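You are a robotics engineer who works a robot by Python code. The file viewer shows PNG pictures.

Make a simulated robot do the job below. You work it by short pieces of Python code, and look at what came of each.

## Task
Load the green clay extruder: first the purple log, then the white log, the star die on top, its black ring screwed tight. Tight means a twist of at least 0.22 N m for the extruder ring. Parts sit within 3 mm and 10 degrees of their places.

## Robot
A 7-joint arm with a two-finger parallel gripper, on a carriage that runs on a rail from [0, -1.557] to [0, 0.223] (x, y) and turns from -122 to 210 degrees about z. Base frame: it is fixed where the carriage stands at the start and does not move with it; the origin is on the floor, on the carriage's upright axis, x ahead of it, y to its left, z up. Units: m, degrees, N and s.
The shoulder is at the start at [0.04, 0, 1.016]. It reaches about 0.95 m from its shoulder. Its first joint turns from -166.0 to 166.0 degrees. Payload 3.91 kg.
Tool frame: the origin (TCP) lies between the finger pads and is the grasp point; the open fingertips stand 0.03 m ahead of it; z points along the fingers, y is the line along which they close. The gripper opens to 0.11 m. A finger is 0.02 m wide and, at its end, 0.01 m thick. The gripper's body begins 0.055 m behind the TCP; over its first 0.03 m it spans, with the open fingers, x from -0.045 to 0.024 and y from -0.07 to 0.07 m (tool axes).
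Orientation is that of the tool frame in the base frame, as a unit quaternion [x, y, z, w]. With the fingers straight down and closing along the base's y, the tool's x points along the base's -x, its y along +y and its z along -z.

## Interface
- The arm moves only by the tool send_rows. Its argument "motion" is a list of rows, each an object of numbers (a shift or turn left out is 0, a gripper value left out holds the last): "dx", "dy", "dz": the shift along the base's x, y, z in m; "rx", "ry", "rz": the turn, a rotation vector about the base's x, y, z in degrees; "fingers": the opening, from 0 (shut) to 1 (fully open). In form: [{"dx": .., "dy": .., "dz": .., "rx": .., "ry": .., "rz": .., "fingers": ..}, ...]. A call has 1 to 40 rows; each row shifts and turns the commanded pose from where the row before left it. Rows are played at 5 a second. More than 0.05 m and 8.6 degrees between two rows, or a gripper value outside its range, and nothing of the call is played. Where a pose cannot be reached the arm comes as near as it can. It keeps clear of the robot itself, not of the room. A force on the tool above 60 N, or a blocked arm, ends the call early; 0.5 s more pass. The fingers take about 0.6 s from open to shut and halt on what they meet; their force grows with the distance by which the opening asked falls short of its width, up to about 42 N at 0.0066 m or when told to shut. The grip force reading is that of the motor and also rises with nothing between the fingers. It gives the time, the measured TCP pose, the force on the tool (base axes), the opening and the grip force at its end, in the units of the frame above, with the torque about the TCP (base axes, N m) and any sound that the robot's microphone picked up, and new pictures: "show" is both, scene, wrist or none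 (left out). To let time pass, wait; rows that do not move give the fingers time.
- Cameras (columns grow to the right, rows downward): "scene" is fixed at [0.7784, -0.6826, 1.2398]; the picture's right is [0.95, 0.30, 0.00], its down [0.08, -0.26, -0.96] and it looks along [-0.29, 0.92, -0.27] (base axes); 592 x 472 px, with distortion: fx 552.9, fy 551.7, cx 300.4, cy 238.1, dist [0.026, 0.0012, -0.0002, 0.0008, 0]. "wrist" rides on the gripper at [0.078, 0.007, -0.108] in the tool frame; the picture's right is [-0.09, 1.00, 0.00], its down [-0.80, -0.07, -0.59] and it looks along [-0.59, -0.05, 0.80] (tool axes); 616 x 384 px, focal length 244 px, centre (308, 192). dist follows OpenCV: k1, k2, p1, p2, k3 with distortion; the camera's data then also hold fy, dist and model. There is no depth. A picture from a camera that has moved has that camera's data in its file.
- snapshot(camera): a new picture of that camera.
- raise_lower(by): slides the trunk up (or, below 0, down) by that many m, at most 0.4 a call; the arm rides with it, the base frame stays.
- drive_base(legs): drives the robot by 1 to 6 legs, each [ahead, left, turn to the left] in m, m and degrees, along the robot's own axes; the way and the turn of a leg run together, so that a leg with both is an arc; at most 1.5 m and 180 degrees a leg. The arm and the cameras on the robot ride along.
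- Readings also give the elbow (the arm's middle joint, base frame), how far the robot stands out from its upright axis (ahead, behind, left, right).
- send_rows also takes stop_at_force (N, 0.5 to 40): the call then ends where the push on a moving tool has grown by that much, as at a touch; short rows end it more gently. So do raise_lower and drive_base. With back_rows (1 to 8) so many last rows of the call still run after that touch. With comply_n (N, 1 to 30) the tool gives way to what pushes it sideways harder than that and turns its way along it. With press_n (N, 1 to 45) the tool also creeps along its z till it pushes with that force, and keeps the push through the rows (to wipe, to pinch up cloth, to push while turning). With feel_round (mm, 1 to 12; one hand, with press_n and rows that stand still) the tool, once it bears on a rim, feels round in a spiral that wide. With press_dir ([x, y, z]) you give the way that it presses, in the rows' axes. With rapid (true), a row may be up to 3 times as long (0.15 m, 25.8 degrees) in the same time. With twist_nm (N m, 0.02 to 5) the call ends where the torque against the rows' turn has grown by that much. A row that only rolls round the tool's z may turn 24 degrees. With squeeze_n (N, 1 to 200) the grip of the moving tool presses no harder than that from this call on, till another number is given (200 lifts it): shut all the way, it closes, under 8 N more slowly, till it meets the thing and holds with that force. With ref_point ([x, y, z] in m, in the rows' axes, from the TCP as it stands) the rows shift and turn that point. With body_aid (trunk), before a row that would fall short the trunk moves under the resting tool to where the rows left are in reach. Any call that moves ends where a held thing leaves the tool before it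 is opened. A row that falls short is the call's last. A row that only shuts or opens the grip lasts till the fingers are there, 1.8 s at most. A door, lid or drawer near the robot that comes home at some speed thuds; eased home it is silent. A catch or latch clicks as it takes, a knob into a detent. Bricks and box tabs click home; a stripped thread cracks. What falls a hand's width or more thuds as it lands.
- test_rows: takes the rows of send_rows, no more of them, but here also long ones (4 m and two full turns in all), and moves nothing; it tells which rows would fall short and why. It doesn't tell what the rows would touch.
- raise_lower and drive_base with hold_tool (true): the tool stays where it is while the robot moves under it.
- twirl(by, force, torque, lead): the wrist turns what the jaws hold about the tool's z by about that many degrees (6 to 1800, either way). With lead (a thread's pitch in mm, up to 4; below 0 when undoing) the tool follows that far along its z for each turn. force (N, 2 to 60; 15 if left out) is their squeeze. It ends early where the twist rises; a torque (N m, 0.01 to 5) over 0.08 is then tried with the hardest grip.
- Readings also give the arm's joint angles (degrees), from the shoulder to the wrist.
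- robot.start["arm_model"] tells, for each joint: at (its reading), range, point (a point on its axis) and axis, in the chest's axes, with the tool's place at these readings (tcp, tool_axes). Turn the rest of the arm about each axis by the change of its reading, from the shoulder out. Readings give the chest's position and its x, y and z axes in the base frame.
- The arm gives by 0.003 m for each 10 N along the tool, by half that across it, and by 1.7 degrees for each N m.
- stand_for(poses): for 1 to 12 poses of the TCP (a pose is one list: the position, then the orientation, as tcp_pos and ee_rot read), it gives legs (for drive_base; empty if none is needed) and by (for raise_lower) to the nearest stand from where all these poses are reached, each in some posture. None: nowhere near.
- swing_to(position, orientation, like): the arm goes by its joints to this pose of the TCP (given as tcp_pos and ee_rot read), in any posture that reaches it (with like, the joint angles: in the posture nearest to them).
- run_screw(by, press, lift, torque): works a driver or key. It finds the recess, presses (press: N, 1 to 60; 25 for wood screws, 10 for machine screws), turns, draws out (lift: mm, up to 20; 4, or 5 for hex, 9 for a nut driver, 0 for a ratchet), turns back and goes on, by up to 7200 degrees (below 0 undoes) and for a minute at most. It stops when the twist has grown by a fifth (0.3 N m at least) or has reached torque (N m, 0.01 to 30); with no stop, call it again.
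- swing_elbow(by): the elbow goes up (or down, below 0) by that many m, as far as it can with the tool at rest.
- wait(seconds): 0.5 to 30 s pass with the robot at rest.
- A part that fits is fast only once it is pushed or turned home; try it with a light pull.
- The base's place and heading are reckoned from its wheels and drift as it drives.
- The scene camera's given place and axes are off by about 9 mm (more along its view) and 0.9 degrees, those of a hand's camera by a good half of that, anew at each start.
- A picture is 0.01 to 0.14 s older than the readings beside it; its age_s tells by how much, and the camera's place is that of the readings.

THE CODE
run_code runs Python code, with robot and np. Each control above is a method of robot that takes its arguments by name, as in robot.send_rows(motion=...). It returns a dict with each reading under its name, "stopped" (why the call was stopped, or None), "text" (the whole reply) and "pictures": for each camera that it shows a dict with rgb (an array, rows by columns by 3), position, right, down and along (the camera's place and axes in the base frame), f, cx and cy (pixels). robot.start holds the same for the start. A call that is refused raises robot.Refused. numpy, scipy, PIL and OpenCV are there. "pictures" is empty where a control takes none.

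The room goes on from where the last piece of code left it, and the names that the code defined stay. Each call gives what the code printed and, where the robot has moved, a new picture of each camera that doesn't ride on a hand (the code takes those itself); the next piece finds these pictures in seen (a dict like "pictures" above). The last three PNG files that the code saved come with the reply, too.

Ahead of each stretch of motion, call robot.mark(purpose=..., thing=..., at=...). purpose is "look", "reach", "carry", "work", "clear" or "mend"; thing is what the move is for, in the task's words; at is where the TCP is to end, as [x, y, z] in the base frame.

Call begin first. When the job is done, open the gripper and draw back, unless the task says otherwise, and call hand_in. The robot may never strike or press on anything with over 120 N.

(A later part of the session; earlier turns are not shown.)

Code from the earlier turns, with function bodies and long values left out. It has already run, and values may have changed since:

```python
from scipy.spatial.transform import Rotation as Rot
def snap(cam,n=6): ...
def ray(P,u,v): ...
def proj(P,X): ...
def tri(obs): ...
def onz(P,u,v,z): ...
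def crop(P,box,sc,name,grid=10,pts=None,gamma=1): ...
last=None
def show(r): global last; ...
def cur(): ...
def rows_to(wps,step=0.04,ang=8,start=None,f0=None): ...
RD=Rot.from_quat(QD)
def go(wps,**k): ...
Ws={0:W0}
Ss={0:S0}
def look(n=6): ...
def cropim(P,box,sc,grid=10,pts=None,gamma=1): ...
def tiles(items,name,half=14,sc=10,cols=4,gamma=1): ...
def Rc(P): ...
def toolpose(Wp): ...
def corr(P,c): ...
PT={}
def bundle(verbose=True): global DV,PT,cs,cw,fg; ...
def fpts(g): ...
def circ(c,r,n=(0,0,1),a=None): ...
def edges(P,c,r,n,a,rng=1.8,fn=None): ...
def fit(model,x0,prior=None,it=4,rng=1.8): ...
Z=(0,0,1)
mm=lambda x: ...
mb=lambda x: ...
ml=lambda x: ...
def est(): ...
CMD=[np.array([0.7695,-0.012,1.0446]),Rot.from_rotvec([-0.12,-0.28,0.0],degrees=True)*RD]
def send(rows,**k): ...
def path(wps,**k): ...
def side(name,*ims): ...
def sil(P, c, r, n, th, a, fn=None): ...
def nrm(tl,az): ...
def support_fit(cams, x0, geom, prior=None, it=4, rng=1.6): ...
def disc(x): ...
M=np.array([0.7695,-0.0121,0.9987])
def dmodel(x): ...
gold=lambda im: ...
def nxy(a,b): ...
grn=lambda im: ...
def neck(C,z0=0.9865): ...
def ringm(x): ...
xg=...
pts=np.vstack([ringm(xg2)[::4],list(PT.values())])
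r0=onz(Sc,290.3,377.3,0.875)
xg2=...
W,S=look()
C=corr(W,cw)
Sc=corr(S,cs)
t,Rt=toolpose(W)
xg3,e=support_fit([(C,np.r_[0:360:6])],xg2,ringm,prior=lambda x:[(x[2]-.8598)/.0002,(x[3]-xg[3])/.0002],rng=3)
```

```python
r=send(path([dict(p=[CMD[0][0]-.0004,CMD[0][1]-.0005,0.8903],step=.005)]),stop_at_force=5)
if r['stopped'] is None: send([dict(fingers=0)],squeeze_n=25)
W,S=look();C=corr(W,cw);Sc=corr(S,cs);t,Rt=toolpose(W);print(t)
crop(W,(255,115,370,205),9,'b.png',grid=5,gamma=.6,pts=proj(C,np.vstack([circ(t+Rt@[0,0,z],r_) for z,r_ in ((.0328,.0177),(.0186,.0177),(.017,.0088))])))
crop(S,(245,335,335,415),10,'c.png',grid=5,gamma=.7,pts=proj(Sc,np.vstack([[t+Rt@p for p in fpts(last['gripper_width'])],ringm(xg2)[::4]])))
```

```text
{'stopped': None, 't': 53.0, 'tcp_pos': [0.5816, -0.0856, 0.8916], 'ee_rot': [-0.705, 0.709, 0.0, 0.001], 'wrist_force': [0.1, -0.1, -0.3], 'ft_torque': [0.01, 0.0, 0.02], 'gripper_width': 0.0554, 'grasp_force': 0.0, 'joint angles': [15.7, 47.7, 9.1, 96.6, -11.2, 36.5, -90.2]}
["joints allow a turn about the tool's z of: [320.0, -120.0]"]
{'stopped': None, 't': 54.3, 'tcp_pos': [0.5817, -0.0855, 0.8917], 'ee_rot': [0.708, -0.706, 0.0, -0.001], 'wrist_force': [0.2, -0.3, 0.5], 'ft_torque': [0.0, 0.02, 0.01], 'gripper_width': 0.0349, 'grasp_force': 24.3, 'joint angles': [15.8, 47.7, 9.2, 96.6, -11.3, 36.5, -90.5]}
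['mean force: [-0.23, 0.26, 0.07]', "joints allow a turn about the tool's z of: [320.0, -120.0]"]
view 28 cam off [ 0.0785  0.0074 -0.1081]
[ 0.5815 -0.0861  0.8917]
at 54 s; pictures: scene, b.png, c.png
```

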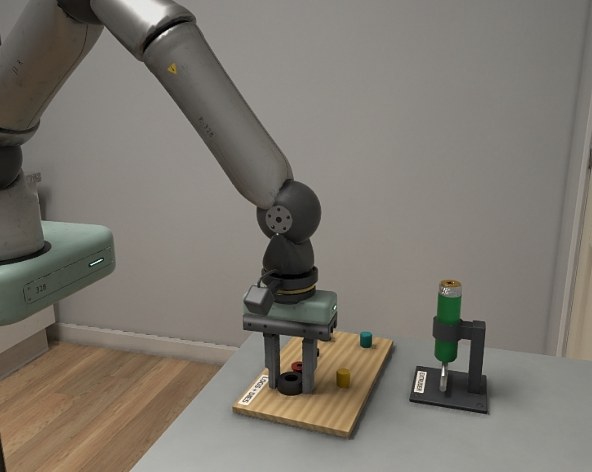

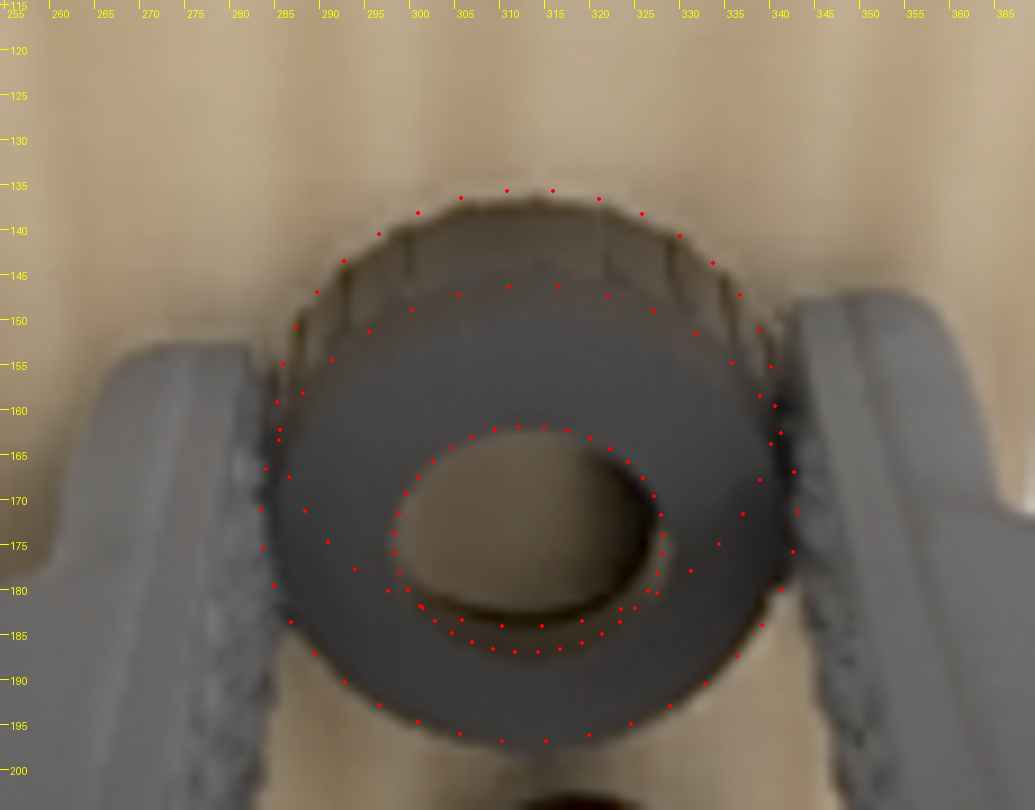

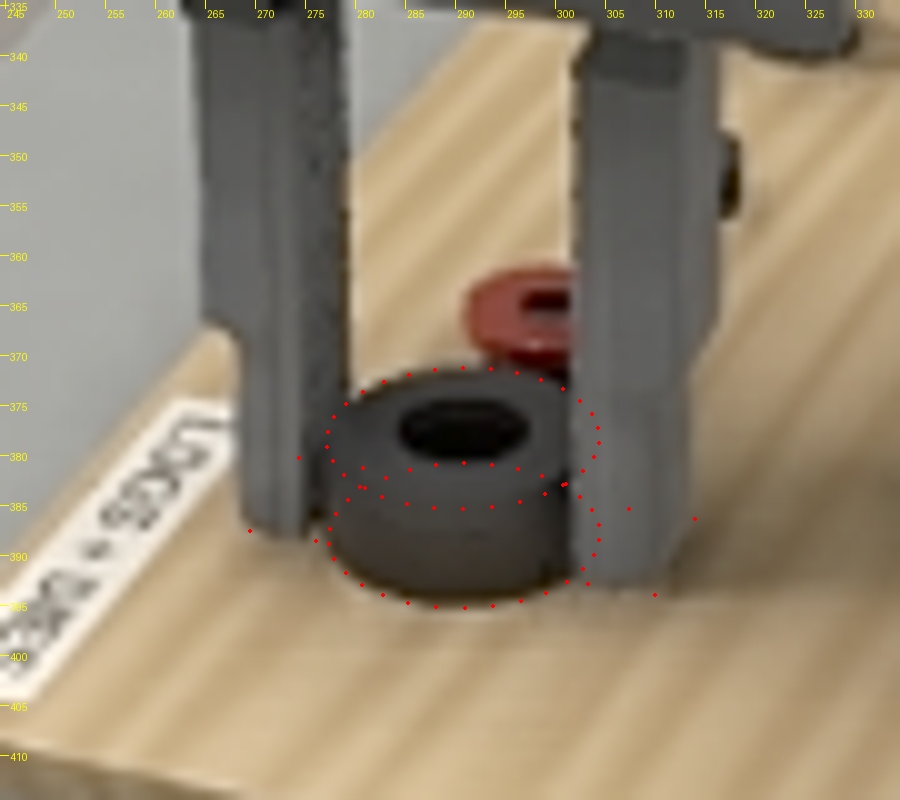

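```python
rows=path([dict(p=CMD[0]+[0,0,.03],step=.015),dict(p=[0.61,-0.075,1.0],step=.035),dict(p=[0.68,-0.047,1.055],step=.035),dict(p=[0.763,-0.015,1.055],step=.03),dict(p=[0.7688,-0.0127,1.036],step=.007)])+[dict(dz=0)]
tr=robot.test_rows(motion=rows)['text'];print(tr,len(rows))
if tr.startswith('every'):
    robot.mark(purpose='carry',thing='black ring',at=[0.769,-0.0127,1.025])
    send(rows)
    W,S=look(10);C=corr(W,cw);Sc=corr(S,cs);t,Rt=toolpose(W);print(t)
    rb=t+Rt@[-.0003,0,.0328]
    pts=np.vstack([circ(rb,.0177),circ(rb+[0,0,.0142],.0177),circ([M[0],-.0123,.9862],.0139)])
    crop(W,(265,105,360,205),9,'b.png',grid=5,gamma=.7,pts=proj(C,pts))
    crop(S,(415,250,485,310),15,'c.png',grid=5,gamma=.7,pts=proj(Sc,pts))
```

```text
every row is in reach 16
{'stopped': None, 't': 57.8, 'tcp_pos': [0.7704, -0.0134, 1.0386], 'ee_rot': [0.708, -0.706, 0.0, -0.001], 'wrist_force': [0.5, -0.3, 0.6], 'ft_torque': [0.05, -0.01, 0.04], 'gripper_width': 0.0349, 'grasp_force': 24.2, 'joint angles': [3.7, 68.8, 11.6, 26.9, -10.7, 84.7, -88.5]}
["joints allow a turn about the tool's z of: [270.0, -90.0]"]
view 29 cam off [ 0.0772  0.0082 -0.1067]
[ 0.7695 -0.0126  1.0373]
at 58 s; pictures: scene, b.png, c.png
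```

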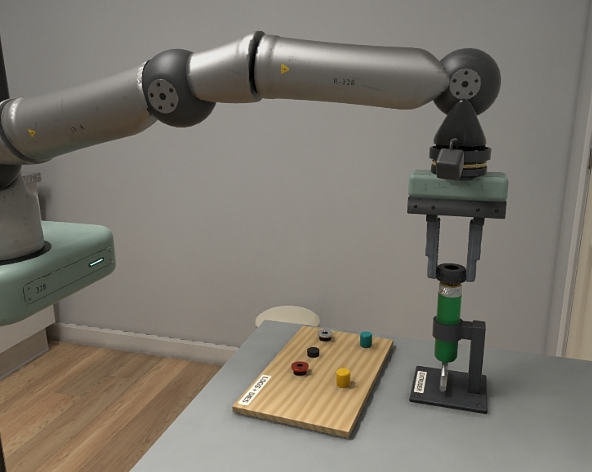

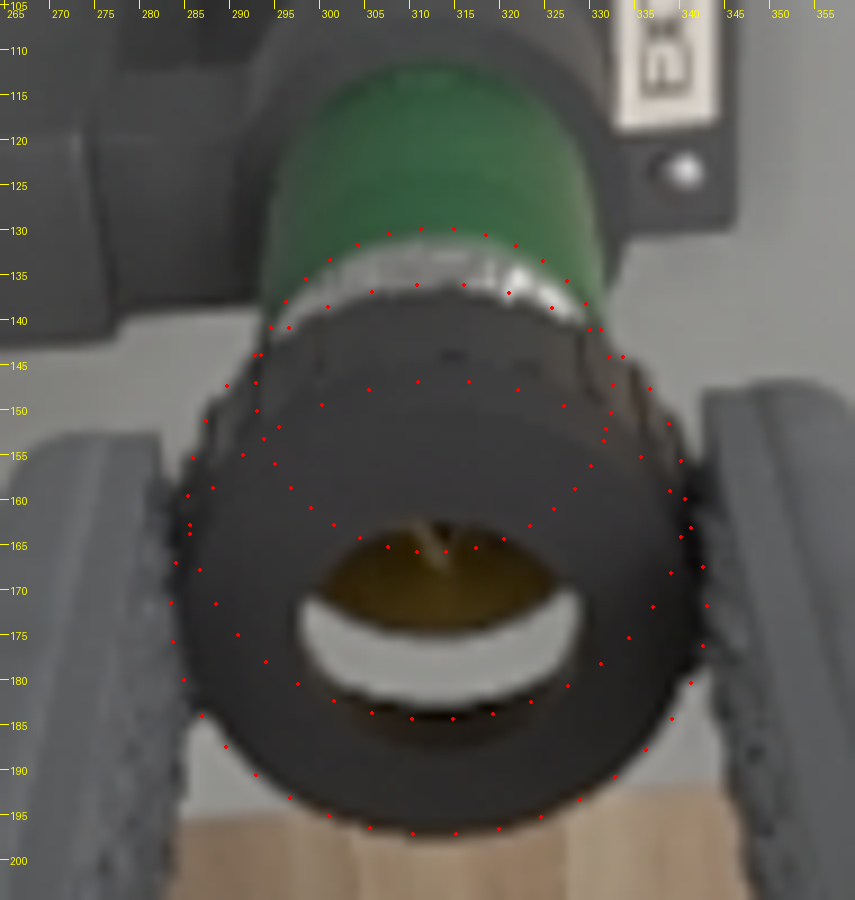

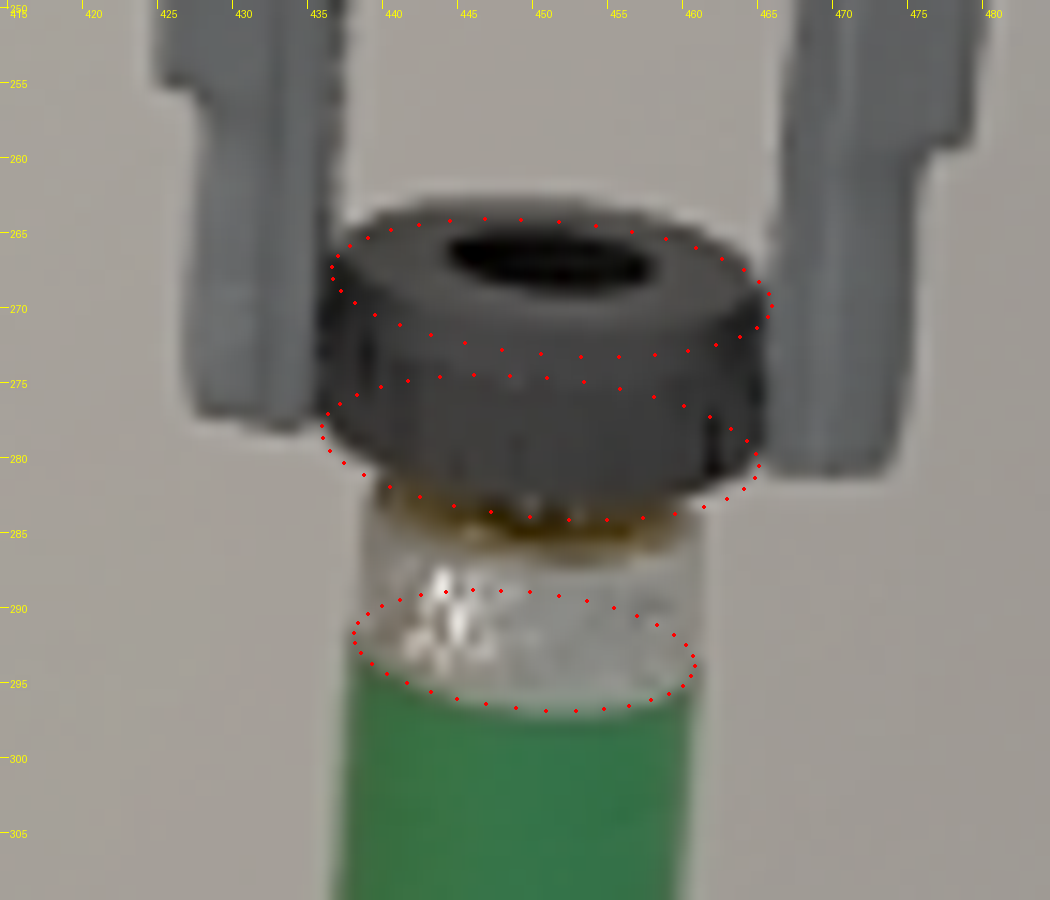

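```python
C2=dict(C);C2['position']=C['position']+[0,0,.001]
xa,e,E=fit(lambda x:[(C2,[x[0],x[1],.986],.0138,Z,np.arange(215,326,5),grn)],M[:2]);print('neck',xa,e)
xb_,e,E=fit(lambda x:[(C2,[x[0],x[1],1.0],.0119,Z,np.arange(50,131,5))],M[:2]);print('die',xb_,e)
xc,e=support_fit([(C2,np.r_[-150:-29:6,35:146:6])],[rb[0],rb[1],rb[2]+.001,rb[2]+.0152,.0177],ringm,prior=lambda x:[(x[2]-rb[2]-.001)/.0001,(x[3]-rb[2]-.0152)/.0001]);print('ring',xc,e)
C23=corr(Ws[23],cw);C23['position']=C23['position']-[0,0,.0005]
print('ref neck',fit(lambda x:[(C23,[x[0],x[1],.986],.0138,Z,np.arange(195,306,5),grn)],M[:2])[:2],'ref die',fit(lambda x:[(C23,[x[0],x[1],1.0],.0119,Z,np.arange(0,360,5),gold)],M[:2])[:2])
```

```text
neck [ 0.7697 -0.0111] 0.18575625302962728
die [ 0.7696 -0.0099] 0.1459043839171724
ring [ 0.7695 -0.0121  1.0055  1.0197  0.0178] 0.3418857638689517
ref neck (array([ 0.7698, -0.0121]), np.float64(0.20941095475341898)) ref die (array([ 0.7697, -0.0123]), np.float64(0.3010542428503067))
at 58 s; pictures: none, as the robot has not moved
```

```python
p=CMD[0]+[.0002,.0009,-.002]
robot.mark(purpose='carry',thing='black ring',at=[float(p[0]),float(p[1]),1.022])
RP=p.copy()
r=send(path([dict(p=p),dict(p=[p[0],p[1],1.018],step=.0012)]),stop_at_force=5)
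W,S=look(10);C=corr(W,cw);Sc=corr(S,cs);t,Rt=toolpose(W);print(t)
crop(W,(265,105,360,205),9,'b.png',grid=5,gamma=.7)
crop(S,(415,250,485,310),15,'c.png',grid=5,gamma=.7)
```

```text
{'stopped': "stopped in row 14: the force on the tool changed by as much as was asked; the commanded pose now lies on the row's line, as far along as the tool got", 't': 61.1, 'tcp_pos': [0.7709, -0.0117, 1.0253], 'ee_rot': [0.708, -0.707, 0.0, -0.001], 'wrist_force': [-0.7, 1.4, 0.8], 'ft_torque': [0.0, 0.04, 0.0], 'gripper_width': 0.0349, 'grasp_force': 23.9, 'joint angles': [3.7, 69.0, 11.5, 28.5, -10.8, 82.9, -88.3]}
["joints allow a turn about the tool's z of: [270.0, -90.0]", "stopped in row 14: the force on the tool changed by as much as was asked; the commanded pose now lies on the row's line, as far along as the tool got"]
view 30 cam off [ 0.0782  0.0099 -0.1082]
[ 0.7681 -0.012   1.0255]
at 61 s; pictures: scene, b.png, c.png
```

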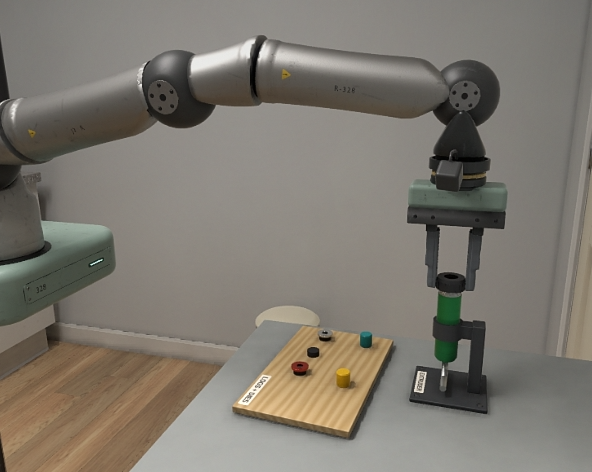

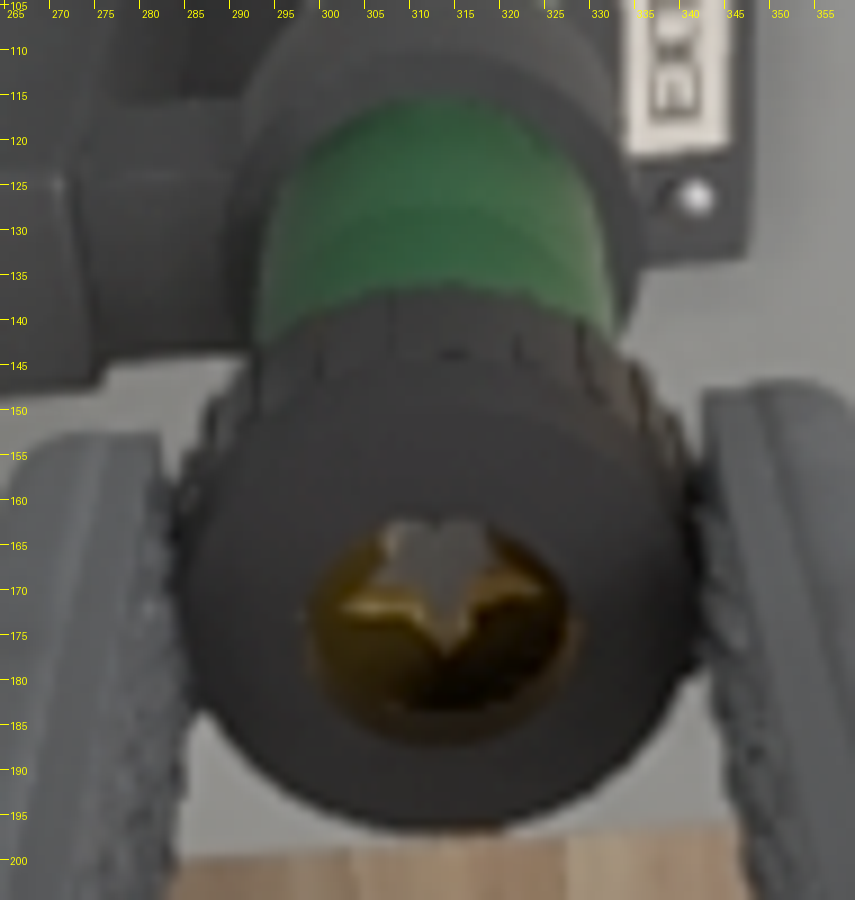

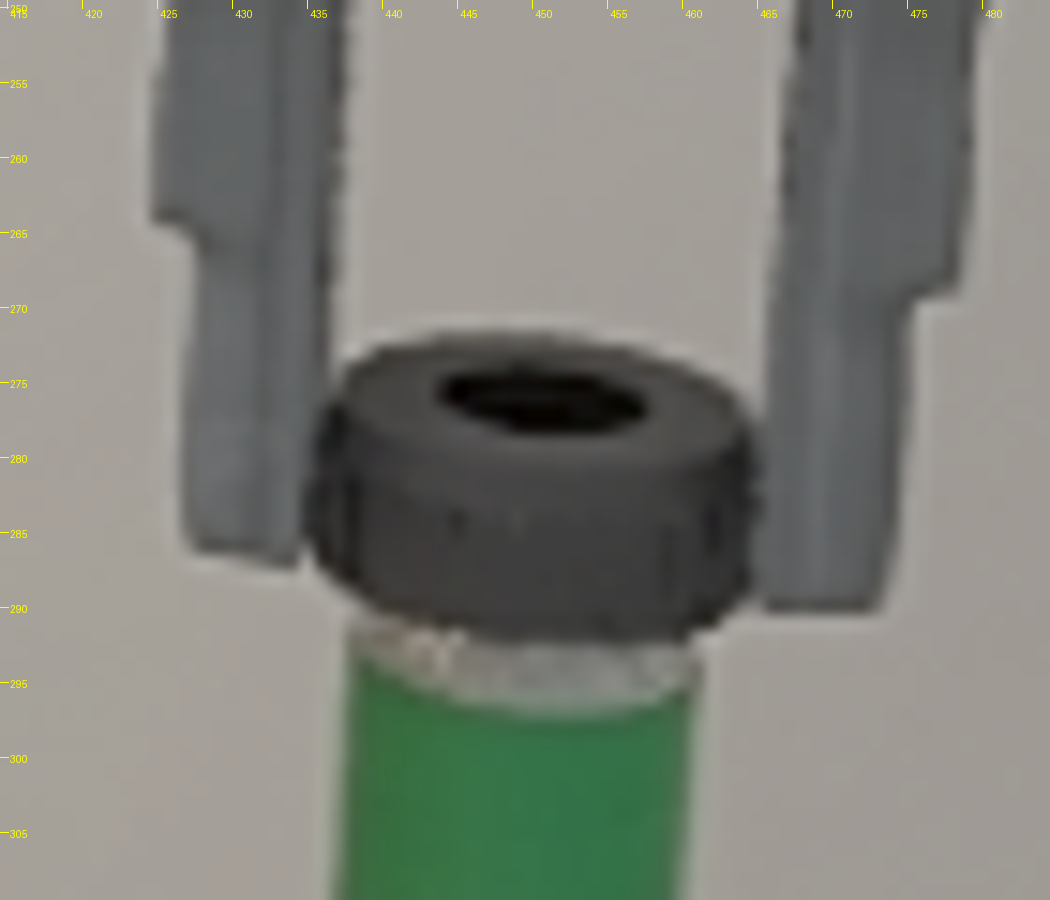

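```python
robot.mark(purpose='work',thing='black ring',at=[0.7695,-0.012,1.021])
r=send([dict(dz=0),dict(dz=0)]+[dict(rz=-10)]*4+[dict(rz=-15)]*14,press_n=5,twist_nm=0.2)
W,S=look(10);C=corr(W,cw);Sc=corr(S,cs);t,Rt=toolpose(W);print(t)
crop(W,(265,105,360,205),9,'b.png',grid=5,gamma=.7)
side('c.png',*[cropim(P,(422,262,478,308),11,grid=5,gamma=.7) for P in (Ss[30],S)])
```

```text
{'stopped': None, 't': 65.8, 'tcp_pos': [0.7698, -0.0118, 1.025], 'ee_rot': [0.985, 0.173, -0.001, -0.001], 'wrist_force': [-3.2, -1.4, 4.7], 'ft_torque': [0.01, 0.03, 0.04], 'gripper_width': 0.0349, 'grasp_force': 24.2, 'joint angles': [-3.0, 70.1, -17.4, 27.0, 16.5, 84.2, 155.3]}
["joints allow a turn about the tool's z of: [20.0, -340.0]"]
view 31 cam off [ 0.077   0.0078 -0.1089]
[ 0.7693 -0.0126  1.0258]
at 66 s; pictures: scene, b.png, c.png
```

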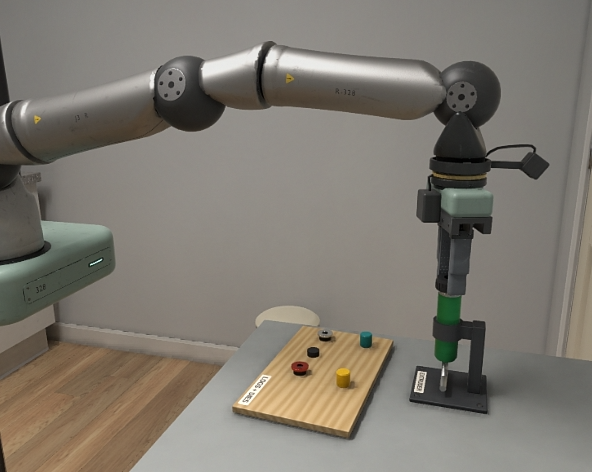

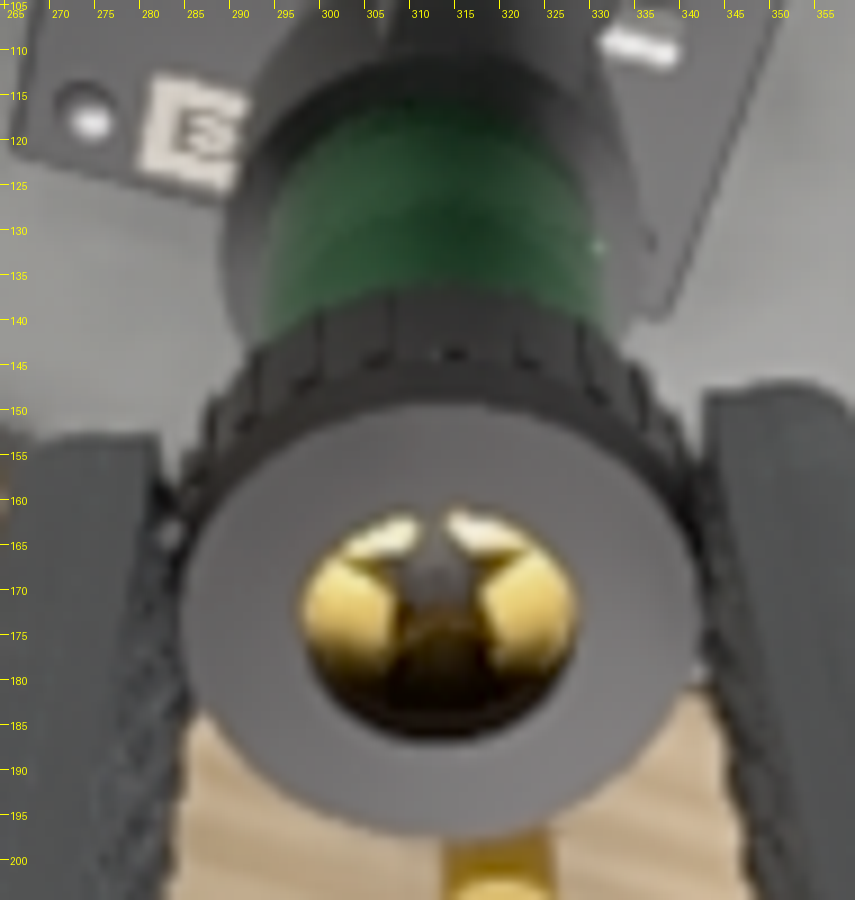

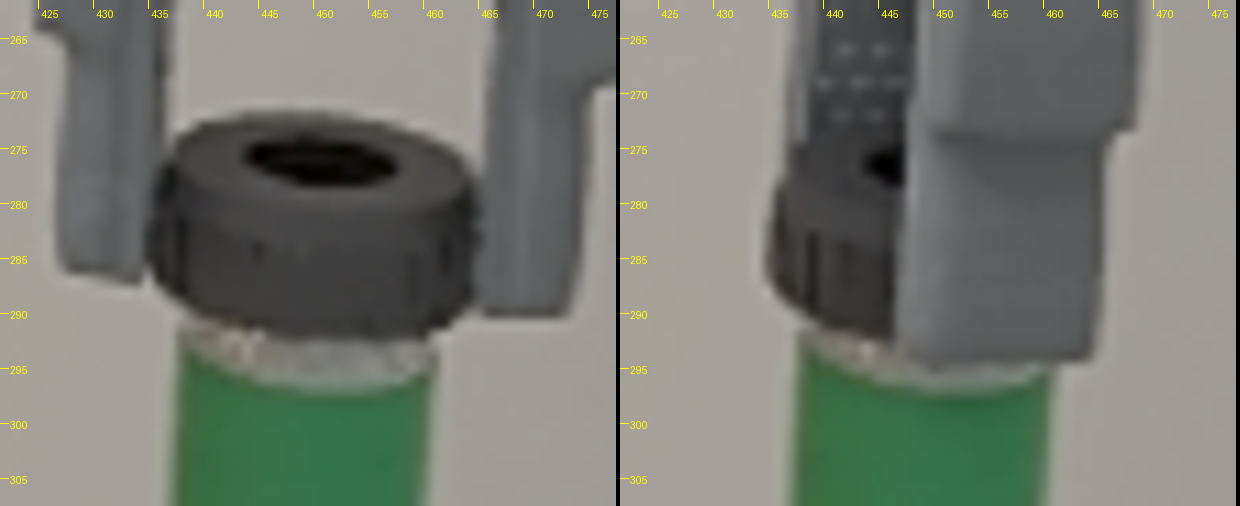

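```python
robot.mark(purpose='work',thing='black ring',at=[0.7693,-0.012,1.022])
send([dict(fingers=0.41,dz=0.001,dx=-0.0003,dy=-0.0001),dict(dz=0)]+[dict(rz=24)]*13)
W,S=look(10);Sa=S;Wa=W
send([dict(fingers=0)],squeeze_n=12)
r=send([dict(rz=-12)]+[dict(rz=-15)]*20,press_n=4,twist_nm=0.15)
W,S=look(10);C=corr(W,cw);Sc=corr(S,cs);t,Rt=toolpose(W);print(t)
side('b.png',*[cropim(P,(270,120,355,205),7,grid=5,gamma=.7) for P in (Wa,W)])
side('c.png',*[cropim(P,(428,262,472,308),9,grid=5,gamma=.7) for P in (Ss[31],Sa,S)])
```

```text
{'stopped': None, 't': 69.2, 'tcp_pos': [0.7697, -0.0124, 1.0223], 'ee_rot': [0.97, -0.242, -0.002, -0.002], 'wrist_force': [0.2, -0.4, 0.6], 'ft_torque': [-0.02, -0.04, -0.03], 'gripper_width': 0.0447, 'grasp_force': 0.0, 'joint angles': [5.4, 70.2, 19.2, 27.3, -17.9, 84.0, -148.7]}
["joints allow a turn about the tool's z of: [330.0, -20.0]"]
view 32 cam off [ 0.077   0.0075 -0.108 ]
{'stopped': None, 't': 70.1, 'tcp_pos': [0.7697, -0.0125, 1.0221], 'ee_rot': [0.97, -0.242, -0.002, -0.002], 'wrist_force': [-0.2, -0.2, 0.3], 'ft_torque': [-0.06, 0.02, 0.01], 'gripper_width': 0.0348, 'grasp_force': 9.2, 'joint angles': [5.4, 70.2, 19.1, 27.4, -17.9, 84.0, -148.8]}
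['mean force: [0.07, 0.11, -0.07]', "joints allow a turn about the tool's z of: [330.0, -20.0]"]
{'stopped': None, 't': 74.7, 'tcp_pos': [0.7695, -0.0108, 1.0211], 'ee_rot': [0.985, 0.172, 0.002, -0.001], 'wrist_force': [-1.0, -0.6, 3.4], 'ft_torque': [-0.08, 0.0, 0.04], 'gripper_width': 0.0348, 'grasp_force': 7.6, 'joint angles': [-3.5, 69.5, -18.3, 29.1, 17.3, 82.6, 154.8]}
["joints allow a turn about the tool's z of: [20.0, -340.0]"]
view 33 cam off [ 0.0776  0.0076 -0.1073]
[ 0.7693 -0.0116  1.0204]
at 75 s; pictures: scene, b.png, c.png
```

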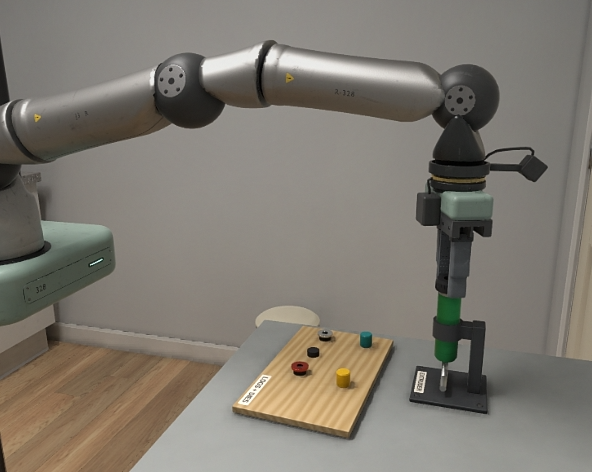

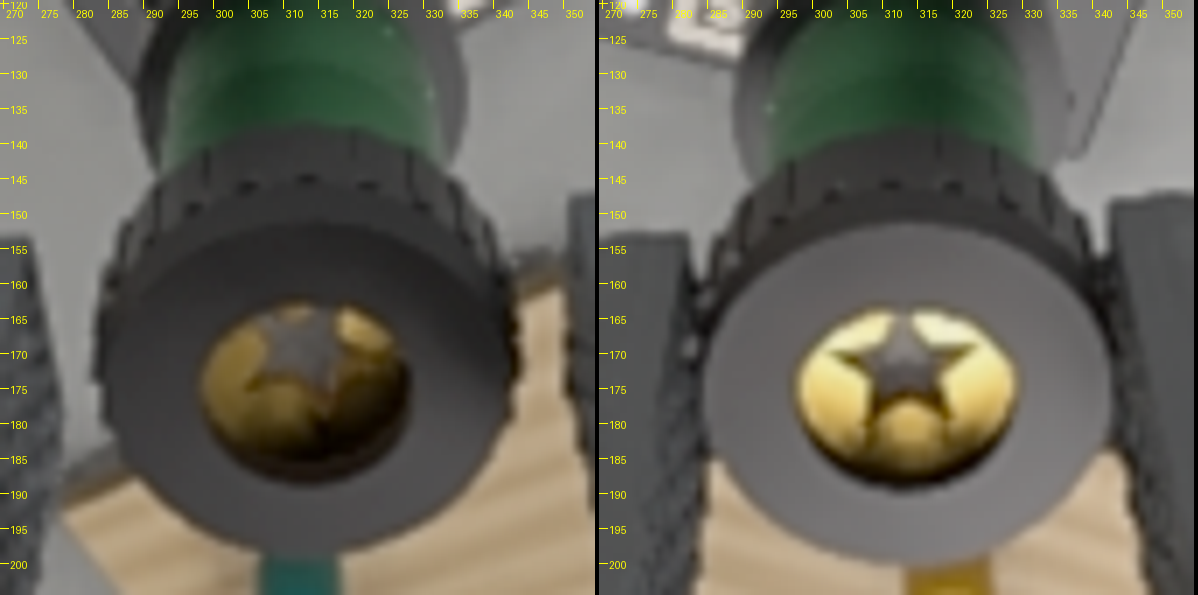

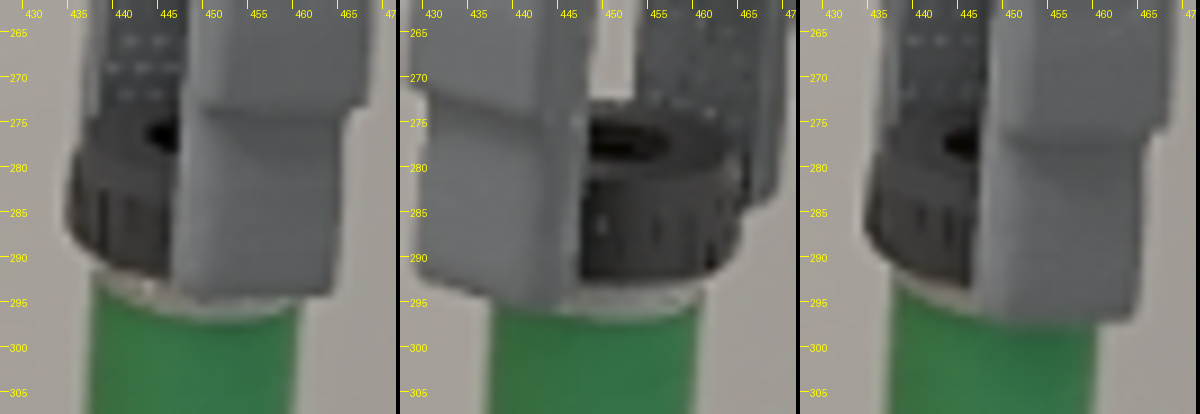

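```python
def stroke():
    send([dict(fingers=0.41,dz=0.0025),dict(dz=0)]+[dict(rz=24)]*13+[dict(dz=0),dict(fingers=0)],squeeze_n=12)
    return send([dict(rz=-12)]+[dict(rz=-15)]*20,press_n=4,twist_nm=0.13)
robot.mark(purpose='work',thing='black ring',at=[0.7693,-0.012,1.02])
r=stroke()
W,S=look(10);C=corr(W,cw);Sc=corr(S,cs);t,Rt=toolpose(W);print(t)
side('b.png',*[cropim(P,(270,120,355,205),7,grid=5,gamma=.7) for P in (Ws[33],W)])
side('c.png',*[cropim(P,(428,262,472,308),9,grid=5,gamma=.7) for P in (Ss[31],Ss[33],S)])
```

```text
{'stopped': None, 't': 79.0, 'tcp_pos': [0.7696, -0.0107, 1.0209], 'ee_rot': [0.97, -0.242, -0.003, -0.001], 'wrist_force': [-0.8, -0.7, 0.5], 'ft_torque': [0.01, -0.02, 0.0], 'gripper_width': 0.0354, 'grasp_force': 11.0, 'joint angles': [5.2, 70.3, 18.4, 27.4, -17.3, 83.9, -148.8]}
['mean force: [-0.21, -0.1, 0.12]', "joints allow a turn about the tool's z of: [330.0, -20.0]"]
{'stopped': None, 't': 83.7, 'tcp_pos': [0.7702, -0.0128, 1.019], 'ee_rot': [0.985, 0.172, -0.002, -0.002], 'wrist_force': [1.1, 0.5, 4.0], 'ft_torque': [-0.01, -0.04, 0.03], 'gripper_width': 0.0354, 'grasp_force': 11.0, 'joint angles': [-3.5, 70.2, -19.1, 28.1, 18.1, 83.4, 154.9]}
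["joints allow a turn about the tool's z of: [20.0, -340.0]"]
view 34 cam off [ 0.0774  0.0059 -0.1089]
[ 0.7693 -0.0119  1.0198]
at 84 s; pictures: scene, b.png, c.png
```

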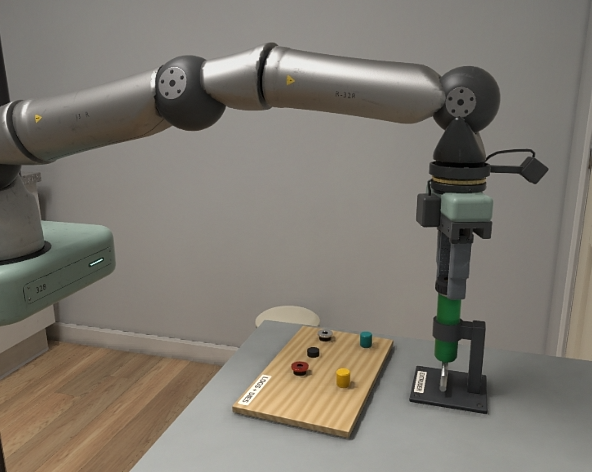

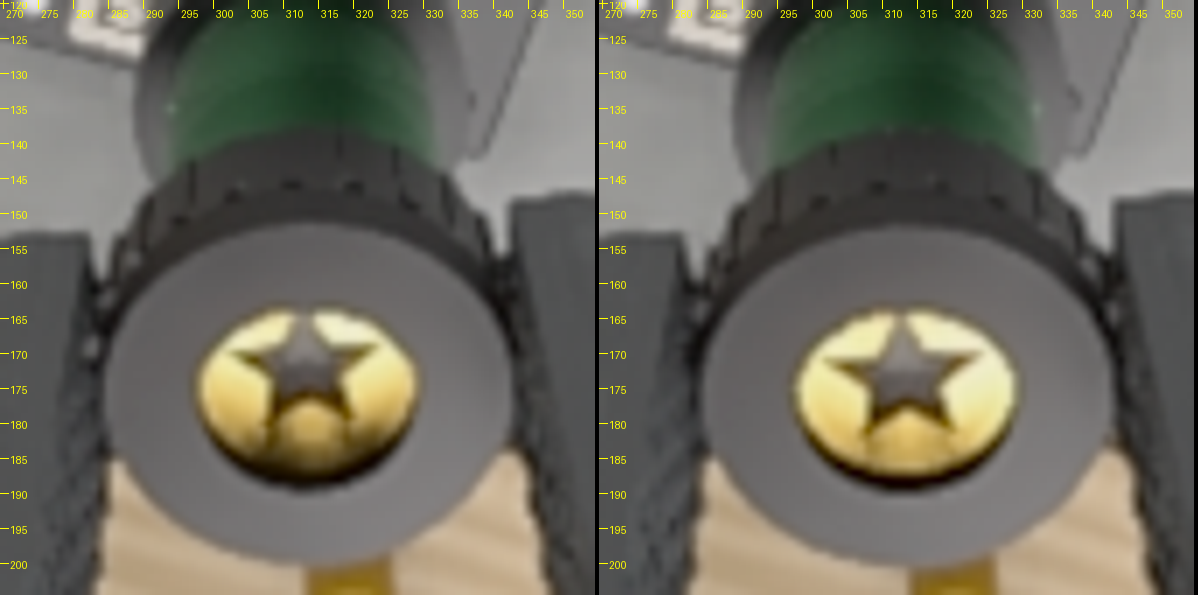

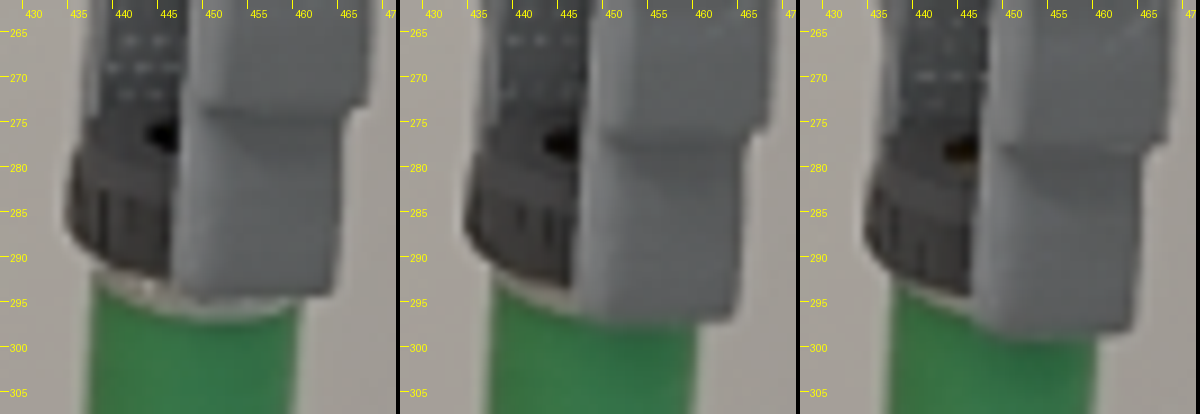

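```python
def stroke():
    send([dict(fingers=0.41,dz=0.0027),dict(dz=0)]+[dict(rz=24)]*13+[dict(dz=0),dict(fingers=0)],squeeze_n=12)
    return send([dict(rz=-12)]*26,press_n=4,twist_nm=0.13)
robot.mark(purpose='work',thing='black ring',at=[0.7693,-0.012,1.019])
r=stroke()
W,S=look(10);C=corr(W,cw);Sc=corr(S,cs);t,Rt=toolpose(W);print(t)
side('b.png',*[cropim(P,(270,120,355,205),7,grid=5,gamma=.7) for P in (Ws[34],W)])
side('c.png',*[cropim(P,(428,262,472,308),9,grid=5,gamma=.7) for P in (Ss[33],Ss[34],S)])
```

```text
{'stopped': None, 't': 88.2, 'tcp_pos': [0.7697, -0.0111, 1.0197], 'ee_rot': [0.97, -0.241, 0.001, 0.0], 'wrist_force': [0.7, 0.0, -0.2], 'ft_torque': [0.09, -0.02, -0.06], 'gripper_width': 0.035, 'grasp_force': 12.0, 'joint angles': [5.4, 69.6, 18.4, 29.1, -17.3, 82.7, -148.6]}
['mean force: [-0.33, -0.03, -0.12]', "joints allow a turn about the tool's z of: [330.0, -20.0]"]
{'stopped': 'stopped in row 19: the torque grew by the amount asked; the commanded pose is now the measured one', 't': 92.5, 'tcp_pos': [0.7703, -0.0105, 1.0168], 'ee_rot': [0.482, 0.876, -0.003, 0.003], 'wrist_force': [0.4, -0.6, 1.0], 'ft_torque': [-0.01, -0.03, 0.0], 'gripper_width': 0.0347, 'grasp_force': 10.3, 'joint angles': [-1.2, 68.8, -7.8, 29.8, 6.9, 81.5, 54.9]}
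["joints allow a turn about the tool's z of: [120.0, -230.0]", 'stopped in row 19: the torque grew by the amount asked; the commanded pose is now the measured one']
view 35 cam off [ 0.0772  0.0058 -0.1101]
[ 0.7699 -0.0116  1.0189]
at 92 s; pictures: scene, b.png, c.png
```

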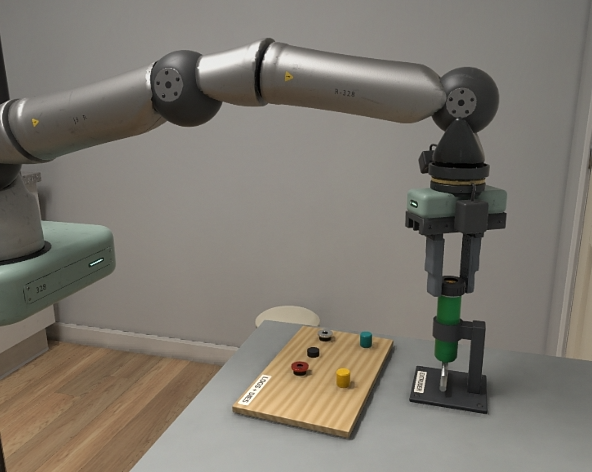

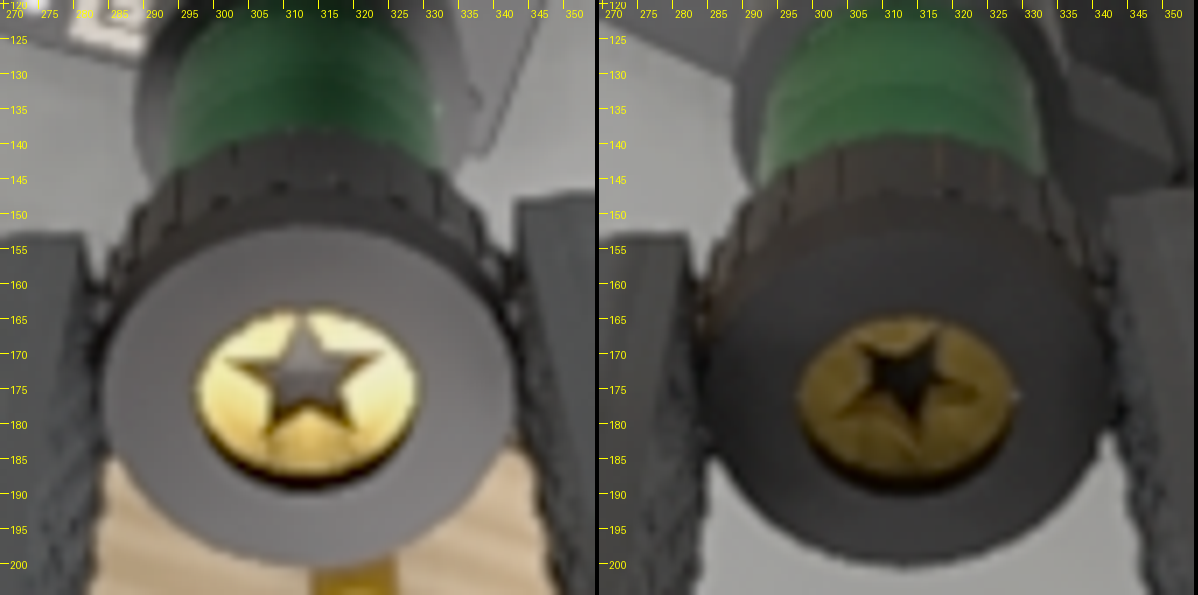

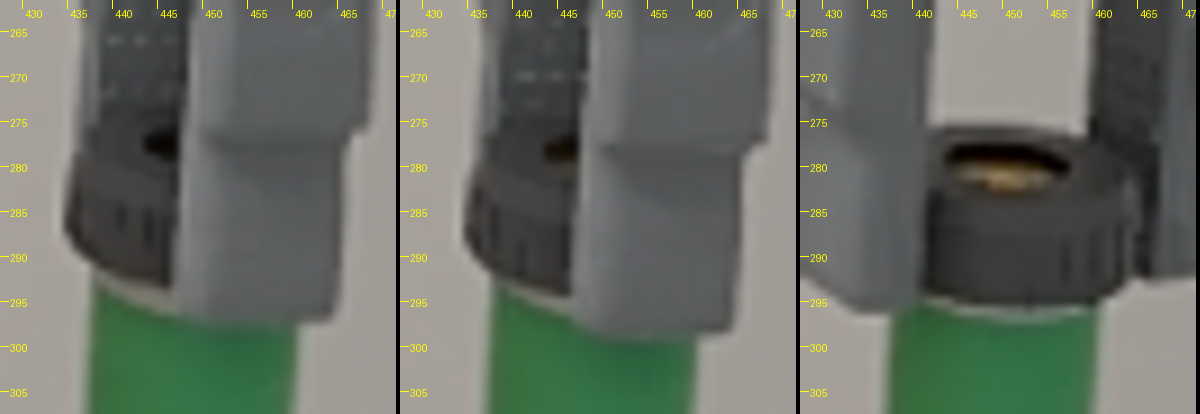

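```python
yaw=lambda:(Rot.from_quat(last['ee_rot'])*RD.inv()).as_rotvec(degrees=True)[2]
y0=yaw()
robot.mark(purpose='work',thing='black ring',at=[0.7697,-0.0115,1.018])
r=send([dict(fingers=0)]+[dict(rz=-1.0)]*39,squeeze_n=30,twist_nm=0.33)
print(y0,yaw())
W,S=look(10)
side('b.png',*[cropim(P,(270,120,355,205),7,grid=5,gamma=.6) for P in (Ws[35],W)])
side('c.png',*[cropim(P,(428,262,472,308),12,grid=5,gamma=.6) for P in (Ss[35],S)])
```

```text
{'stopped': 'stopped in row 8: the torque grew by the amount asked; the commanded pose is now the measured one', 't': 95.3, 'tcp_pos': [0.7703, -0.0105, 1.0168], 'ee_rot': [0.522, 0.853, -0.003, 0.003], 'wrist_force': [-3.6, 1.2, 2.6], 'ft_torque': [-0.1, 0.11, -0.18], 'gripper_width': 0.0341, 'grasp_force': 27.5, 'joint angles': [-1.3, 68.9, -8.4, 29.6, 7.5, 81.7, 60.1]}
["joints allow a turn about the tool's z of: [120.0, -240.0]", 'stopped in row 8: the torque grew by the amount asked; the commanded pose is now the measured one']
-57.64131383041268 -62.929352640045906
view 36 cam off [ 0.0765  0.0063 -0.1086]
at 95 s; pictures: scene, b.png, c.png
```

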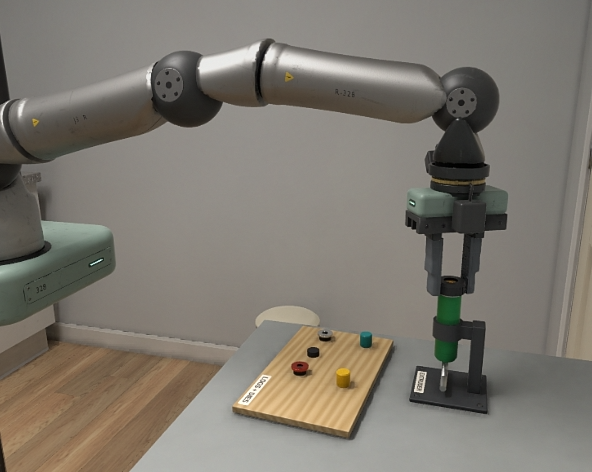

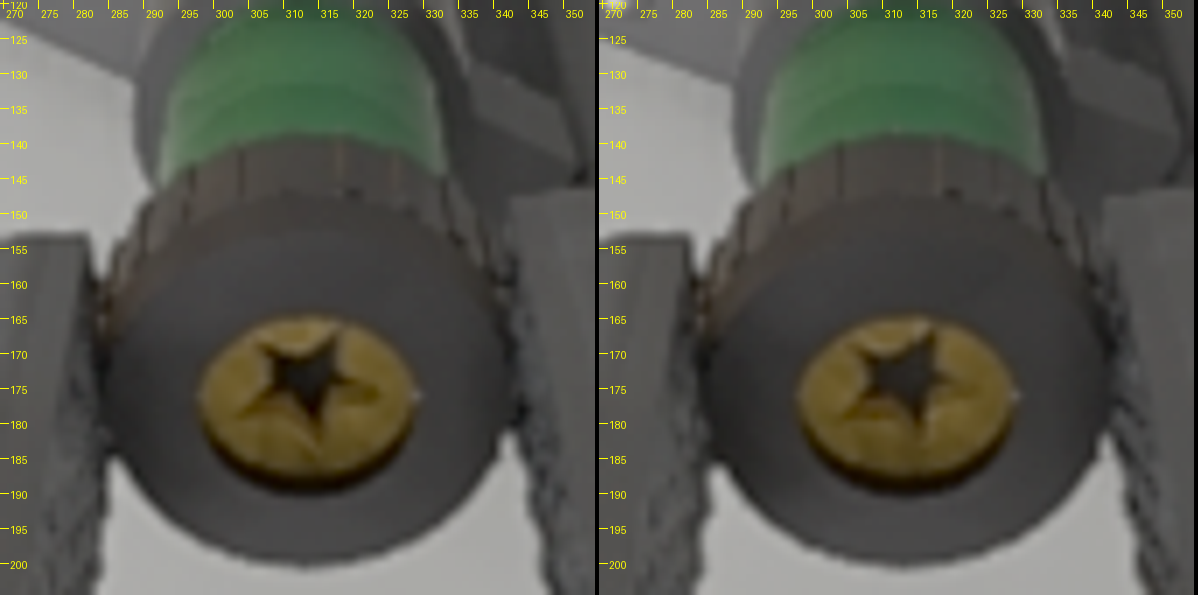

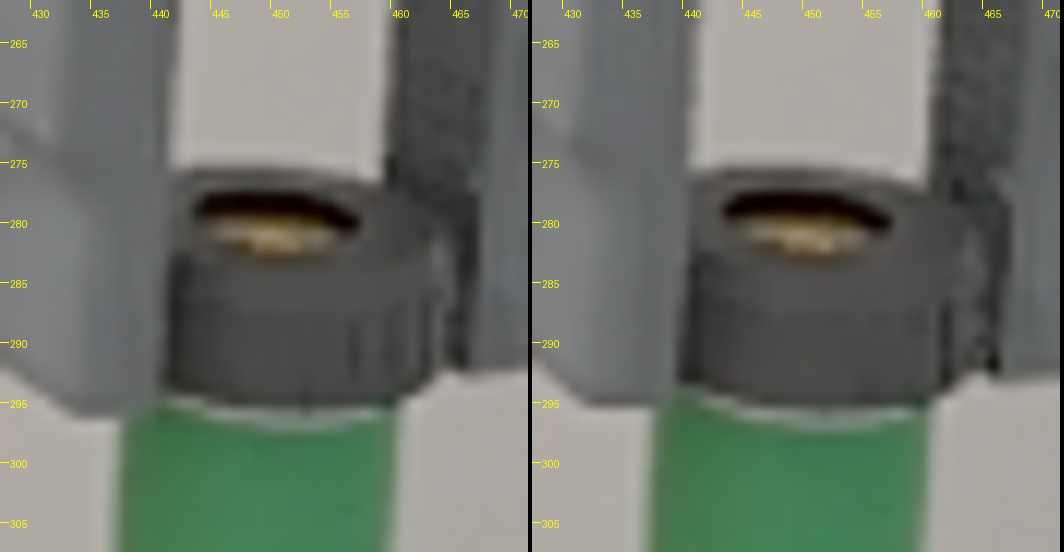

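```python
r=send([dict(rz=-0.45)]*3+[dict(dz=0)]*2)
print(yaw());print(r['text'])
```

```text
{'stopped': None, 't': 96.3, 'tcp_pos': [0.7703, -0.0105, 1.0168], 'ee_rot': [0.525, 0.851, -0.003, 0.002], 'wrist_force': [0.3, 0.4, 1.3], 'ft_torque': [-0.18, 0.44, 0.19], 'gripper_width': 0.0341, 'grasp_force': 28.2, 'joint angles': [-1.3, 69.0, -8.5, 29.4, 7.6, 81.8, 60.6]}
['mean force: [-0.01, -0.27, 0.76]', "joints allow a turn about the tool's z of: [110.0, -240.0]"]
-63.34235082448226
t: 96.3
tcp_pos: [0.7703, -0.0105, 1.0168]
ee_rot: [0.525, 0.851, -0.003, 0.002]
wrist_force: [0.3, 0.4, 1.3]
mean force: [-0.01, -0.27, 0.76]
ft_torque: [-0.18, 0.44, 0.19]
gripper_width: 0.0341
grasp_force: 28.2
joint angles: [-1.3, 69.0, -8.5, 29.4, 7.6, 81.8, 60.6]
elbow: [0.4069, 0.0024, 1.2382]
joints allow a turn about the tool's z of: [110.0, -240.0]
trunk travel left (down, up): [-0.581, 0.009]
robot x, y, heading: [-0.0037, 0.0015, 0.1]
stands out: [0.831, 0.209, 0.433, 1.767]
chest position: [-0.0003, -0.0001, 1.135]
chest axes: [[1.0, 0.0, 0.0], [0.0, 1.0, 0.0], [0.0, 0.0, 1.0]]
at 96 s; pictures: scene
```

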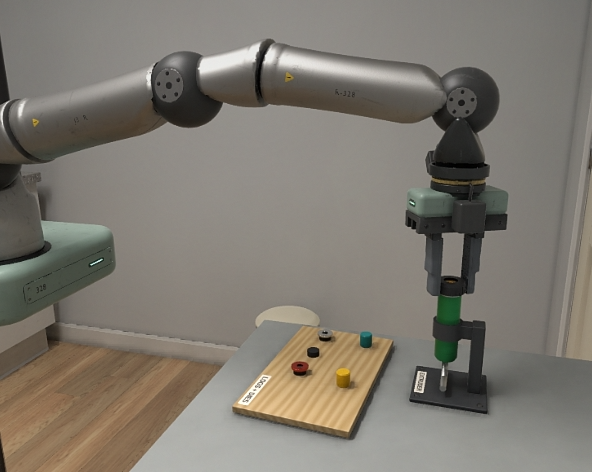

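```python
for i in range(5):
    tq=np.array(last['ft_torque'])
    ex=np.clip(tq[:2]*0.9,-.4,.4)/3
    r=robot.send_rows(motion=[dict(rz=-0.7,rx=float(ex[0]),ry=float(ex[1]))]*3+[dict(dz=0)]);last=r
    print(round(yaw(),2),r['ft_torque'],r['wrist_force'],r['gripper_width'],r['stopped'],[l for l in r['text'].split('\n') if 'sound' in l or 'heard' in l])
    if r['ft_torque'][2]>=0.31 or r['stopped']: break
W,S=look(10)
side('b.png',*[cropim(P,(270,120,355,205),7,grid=5,gamma=.6) for P in (Ws[36],W)])
```

```text
-65.09 [0.02, -0.25, 0.35] [-4.2, 0.1, -0.6] 0.0341 None []
view 37 cam off [ 0.0771  0.0054 -0.1099]
at 97 s; pictures: scene, b.png
```

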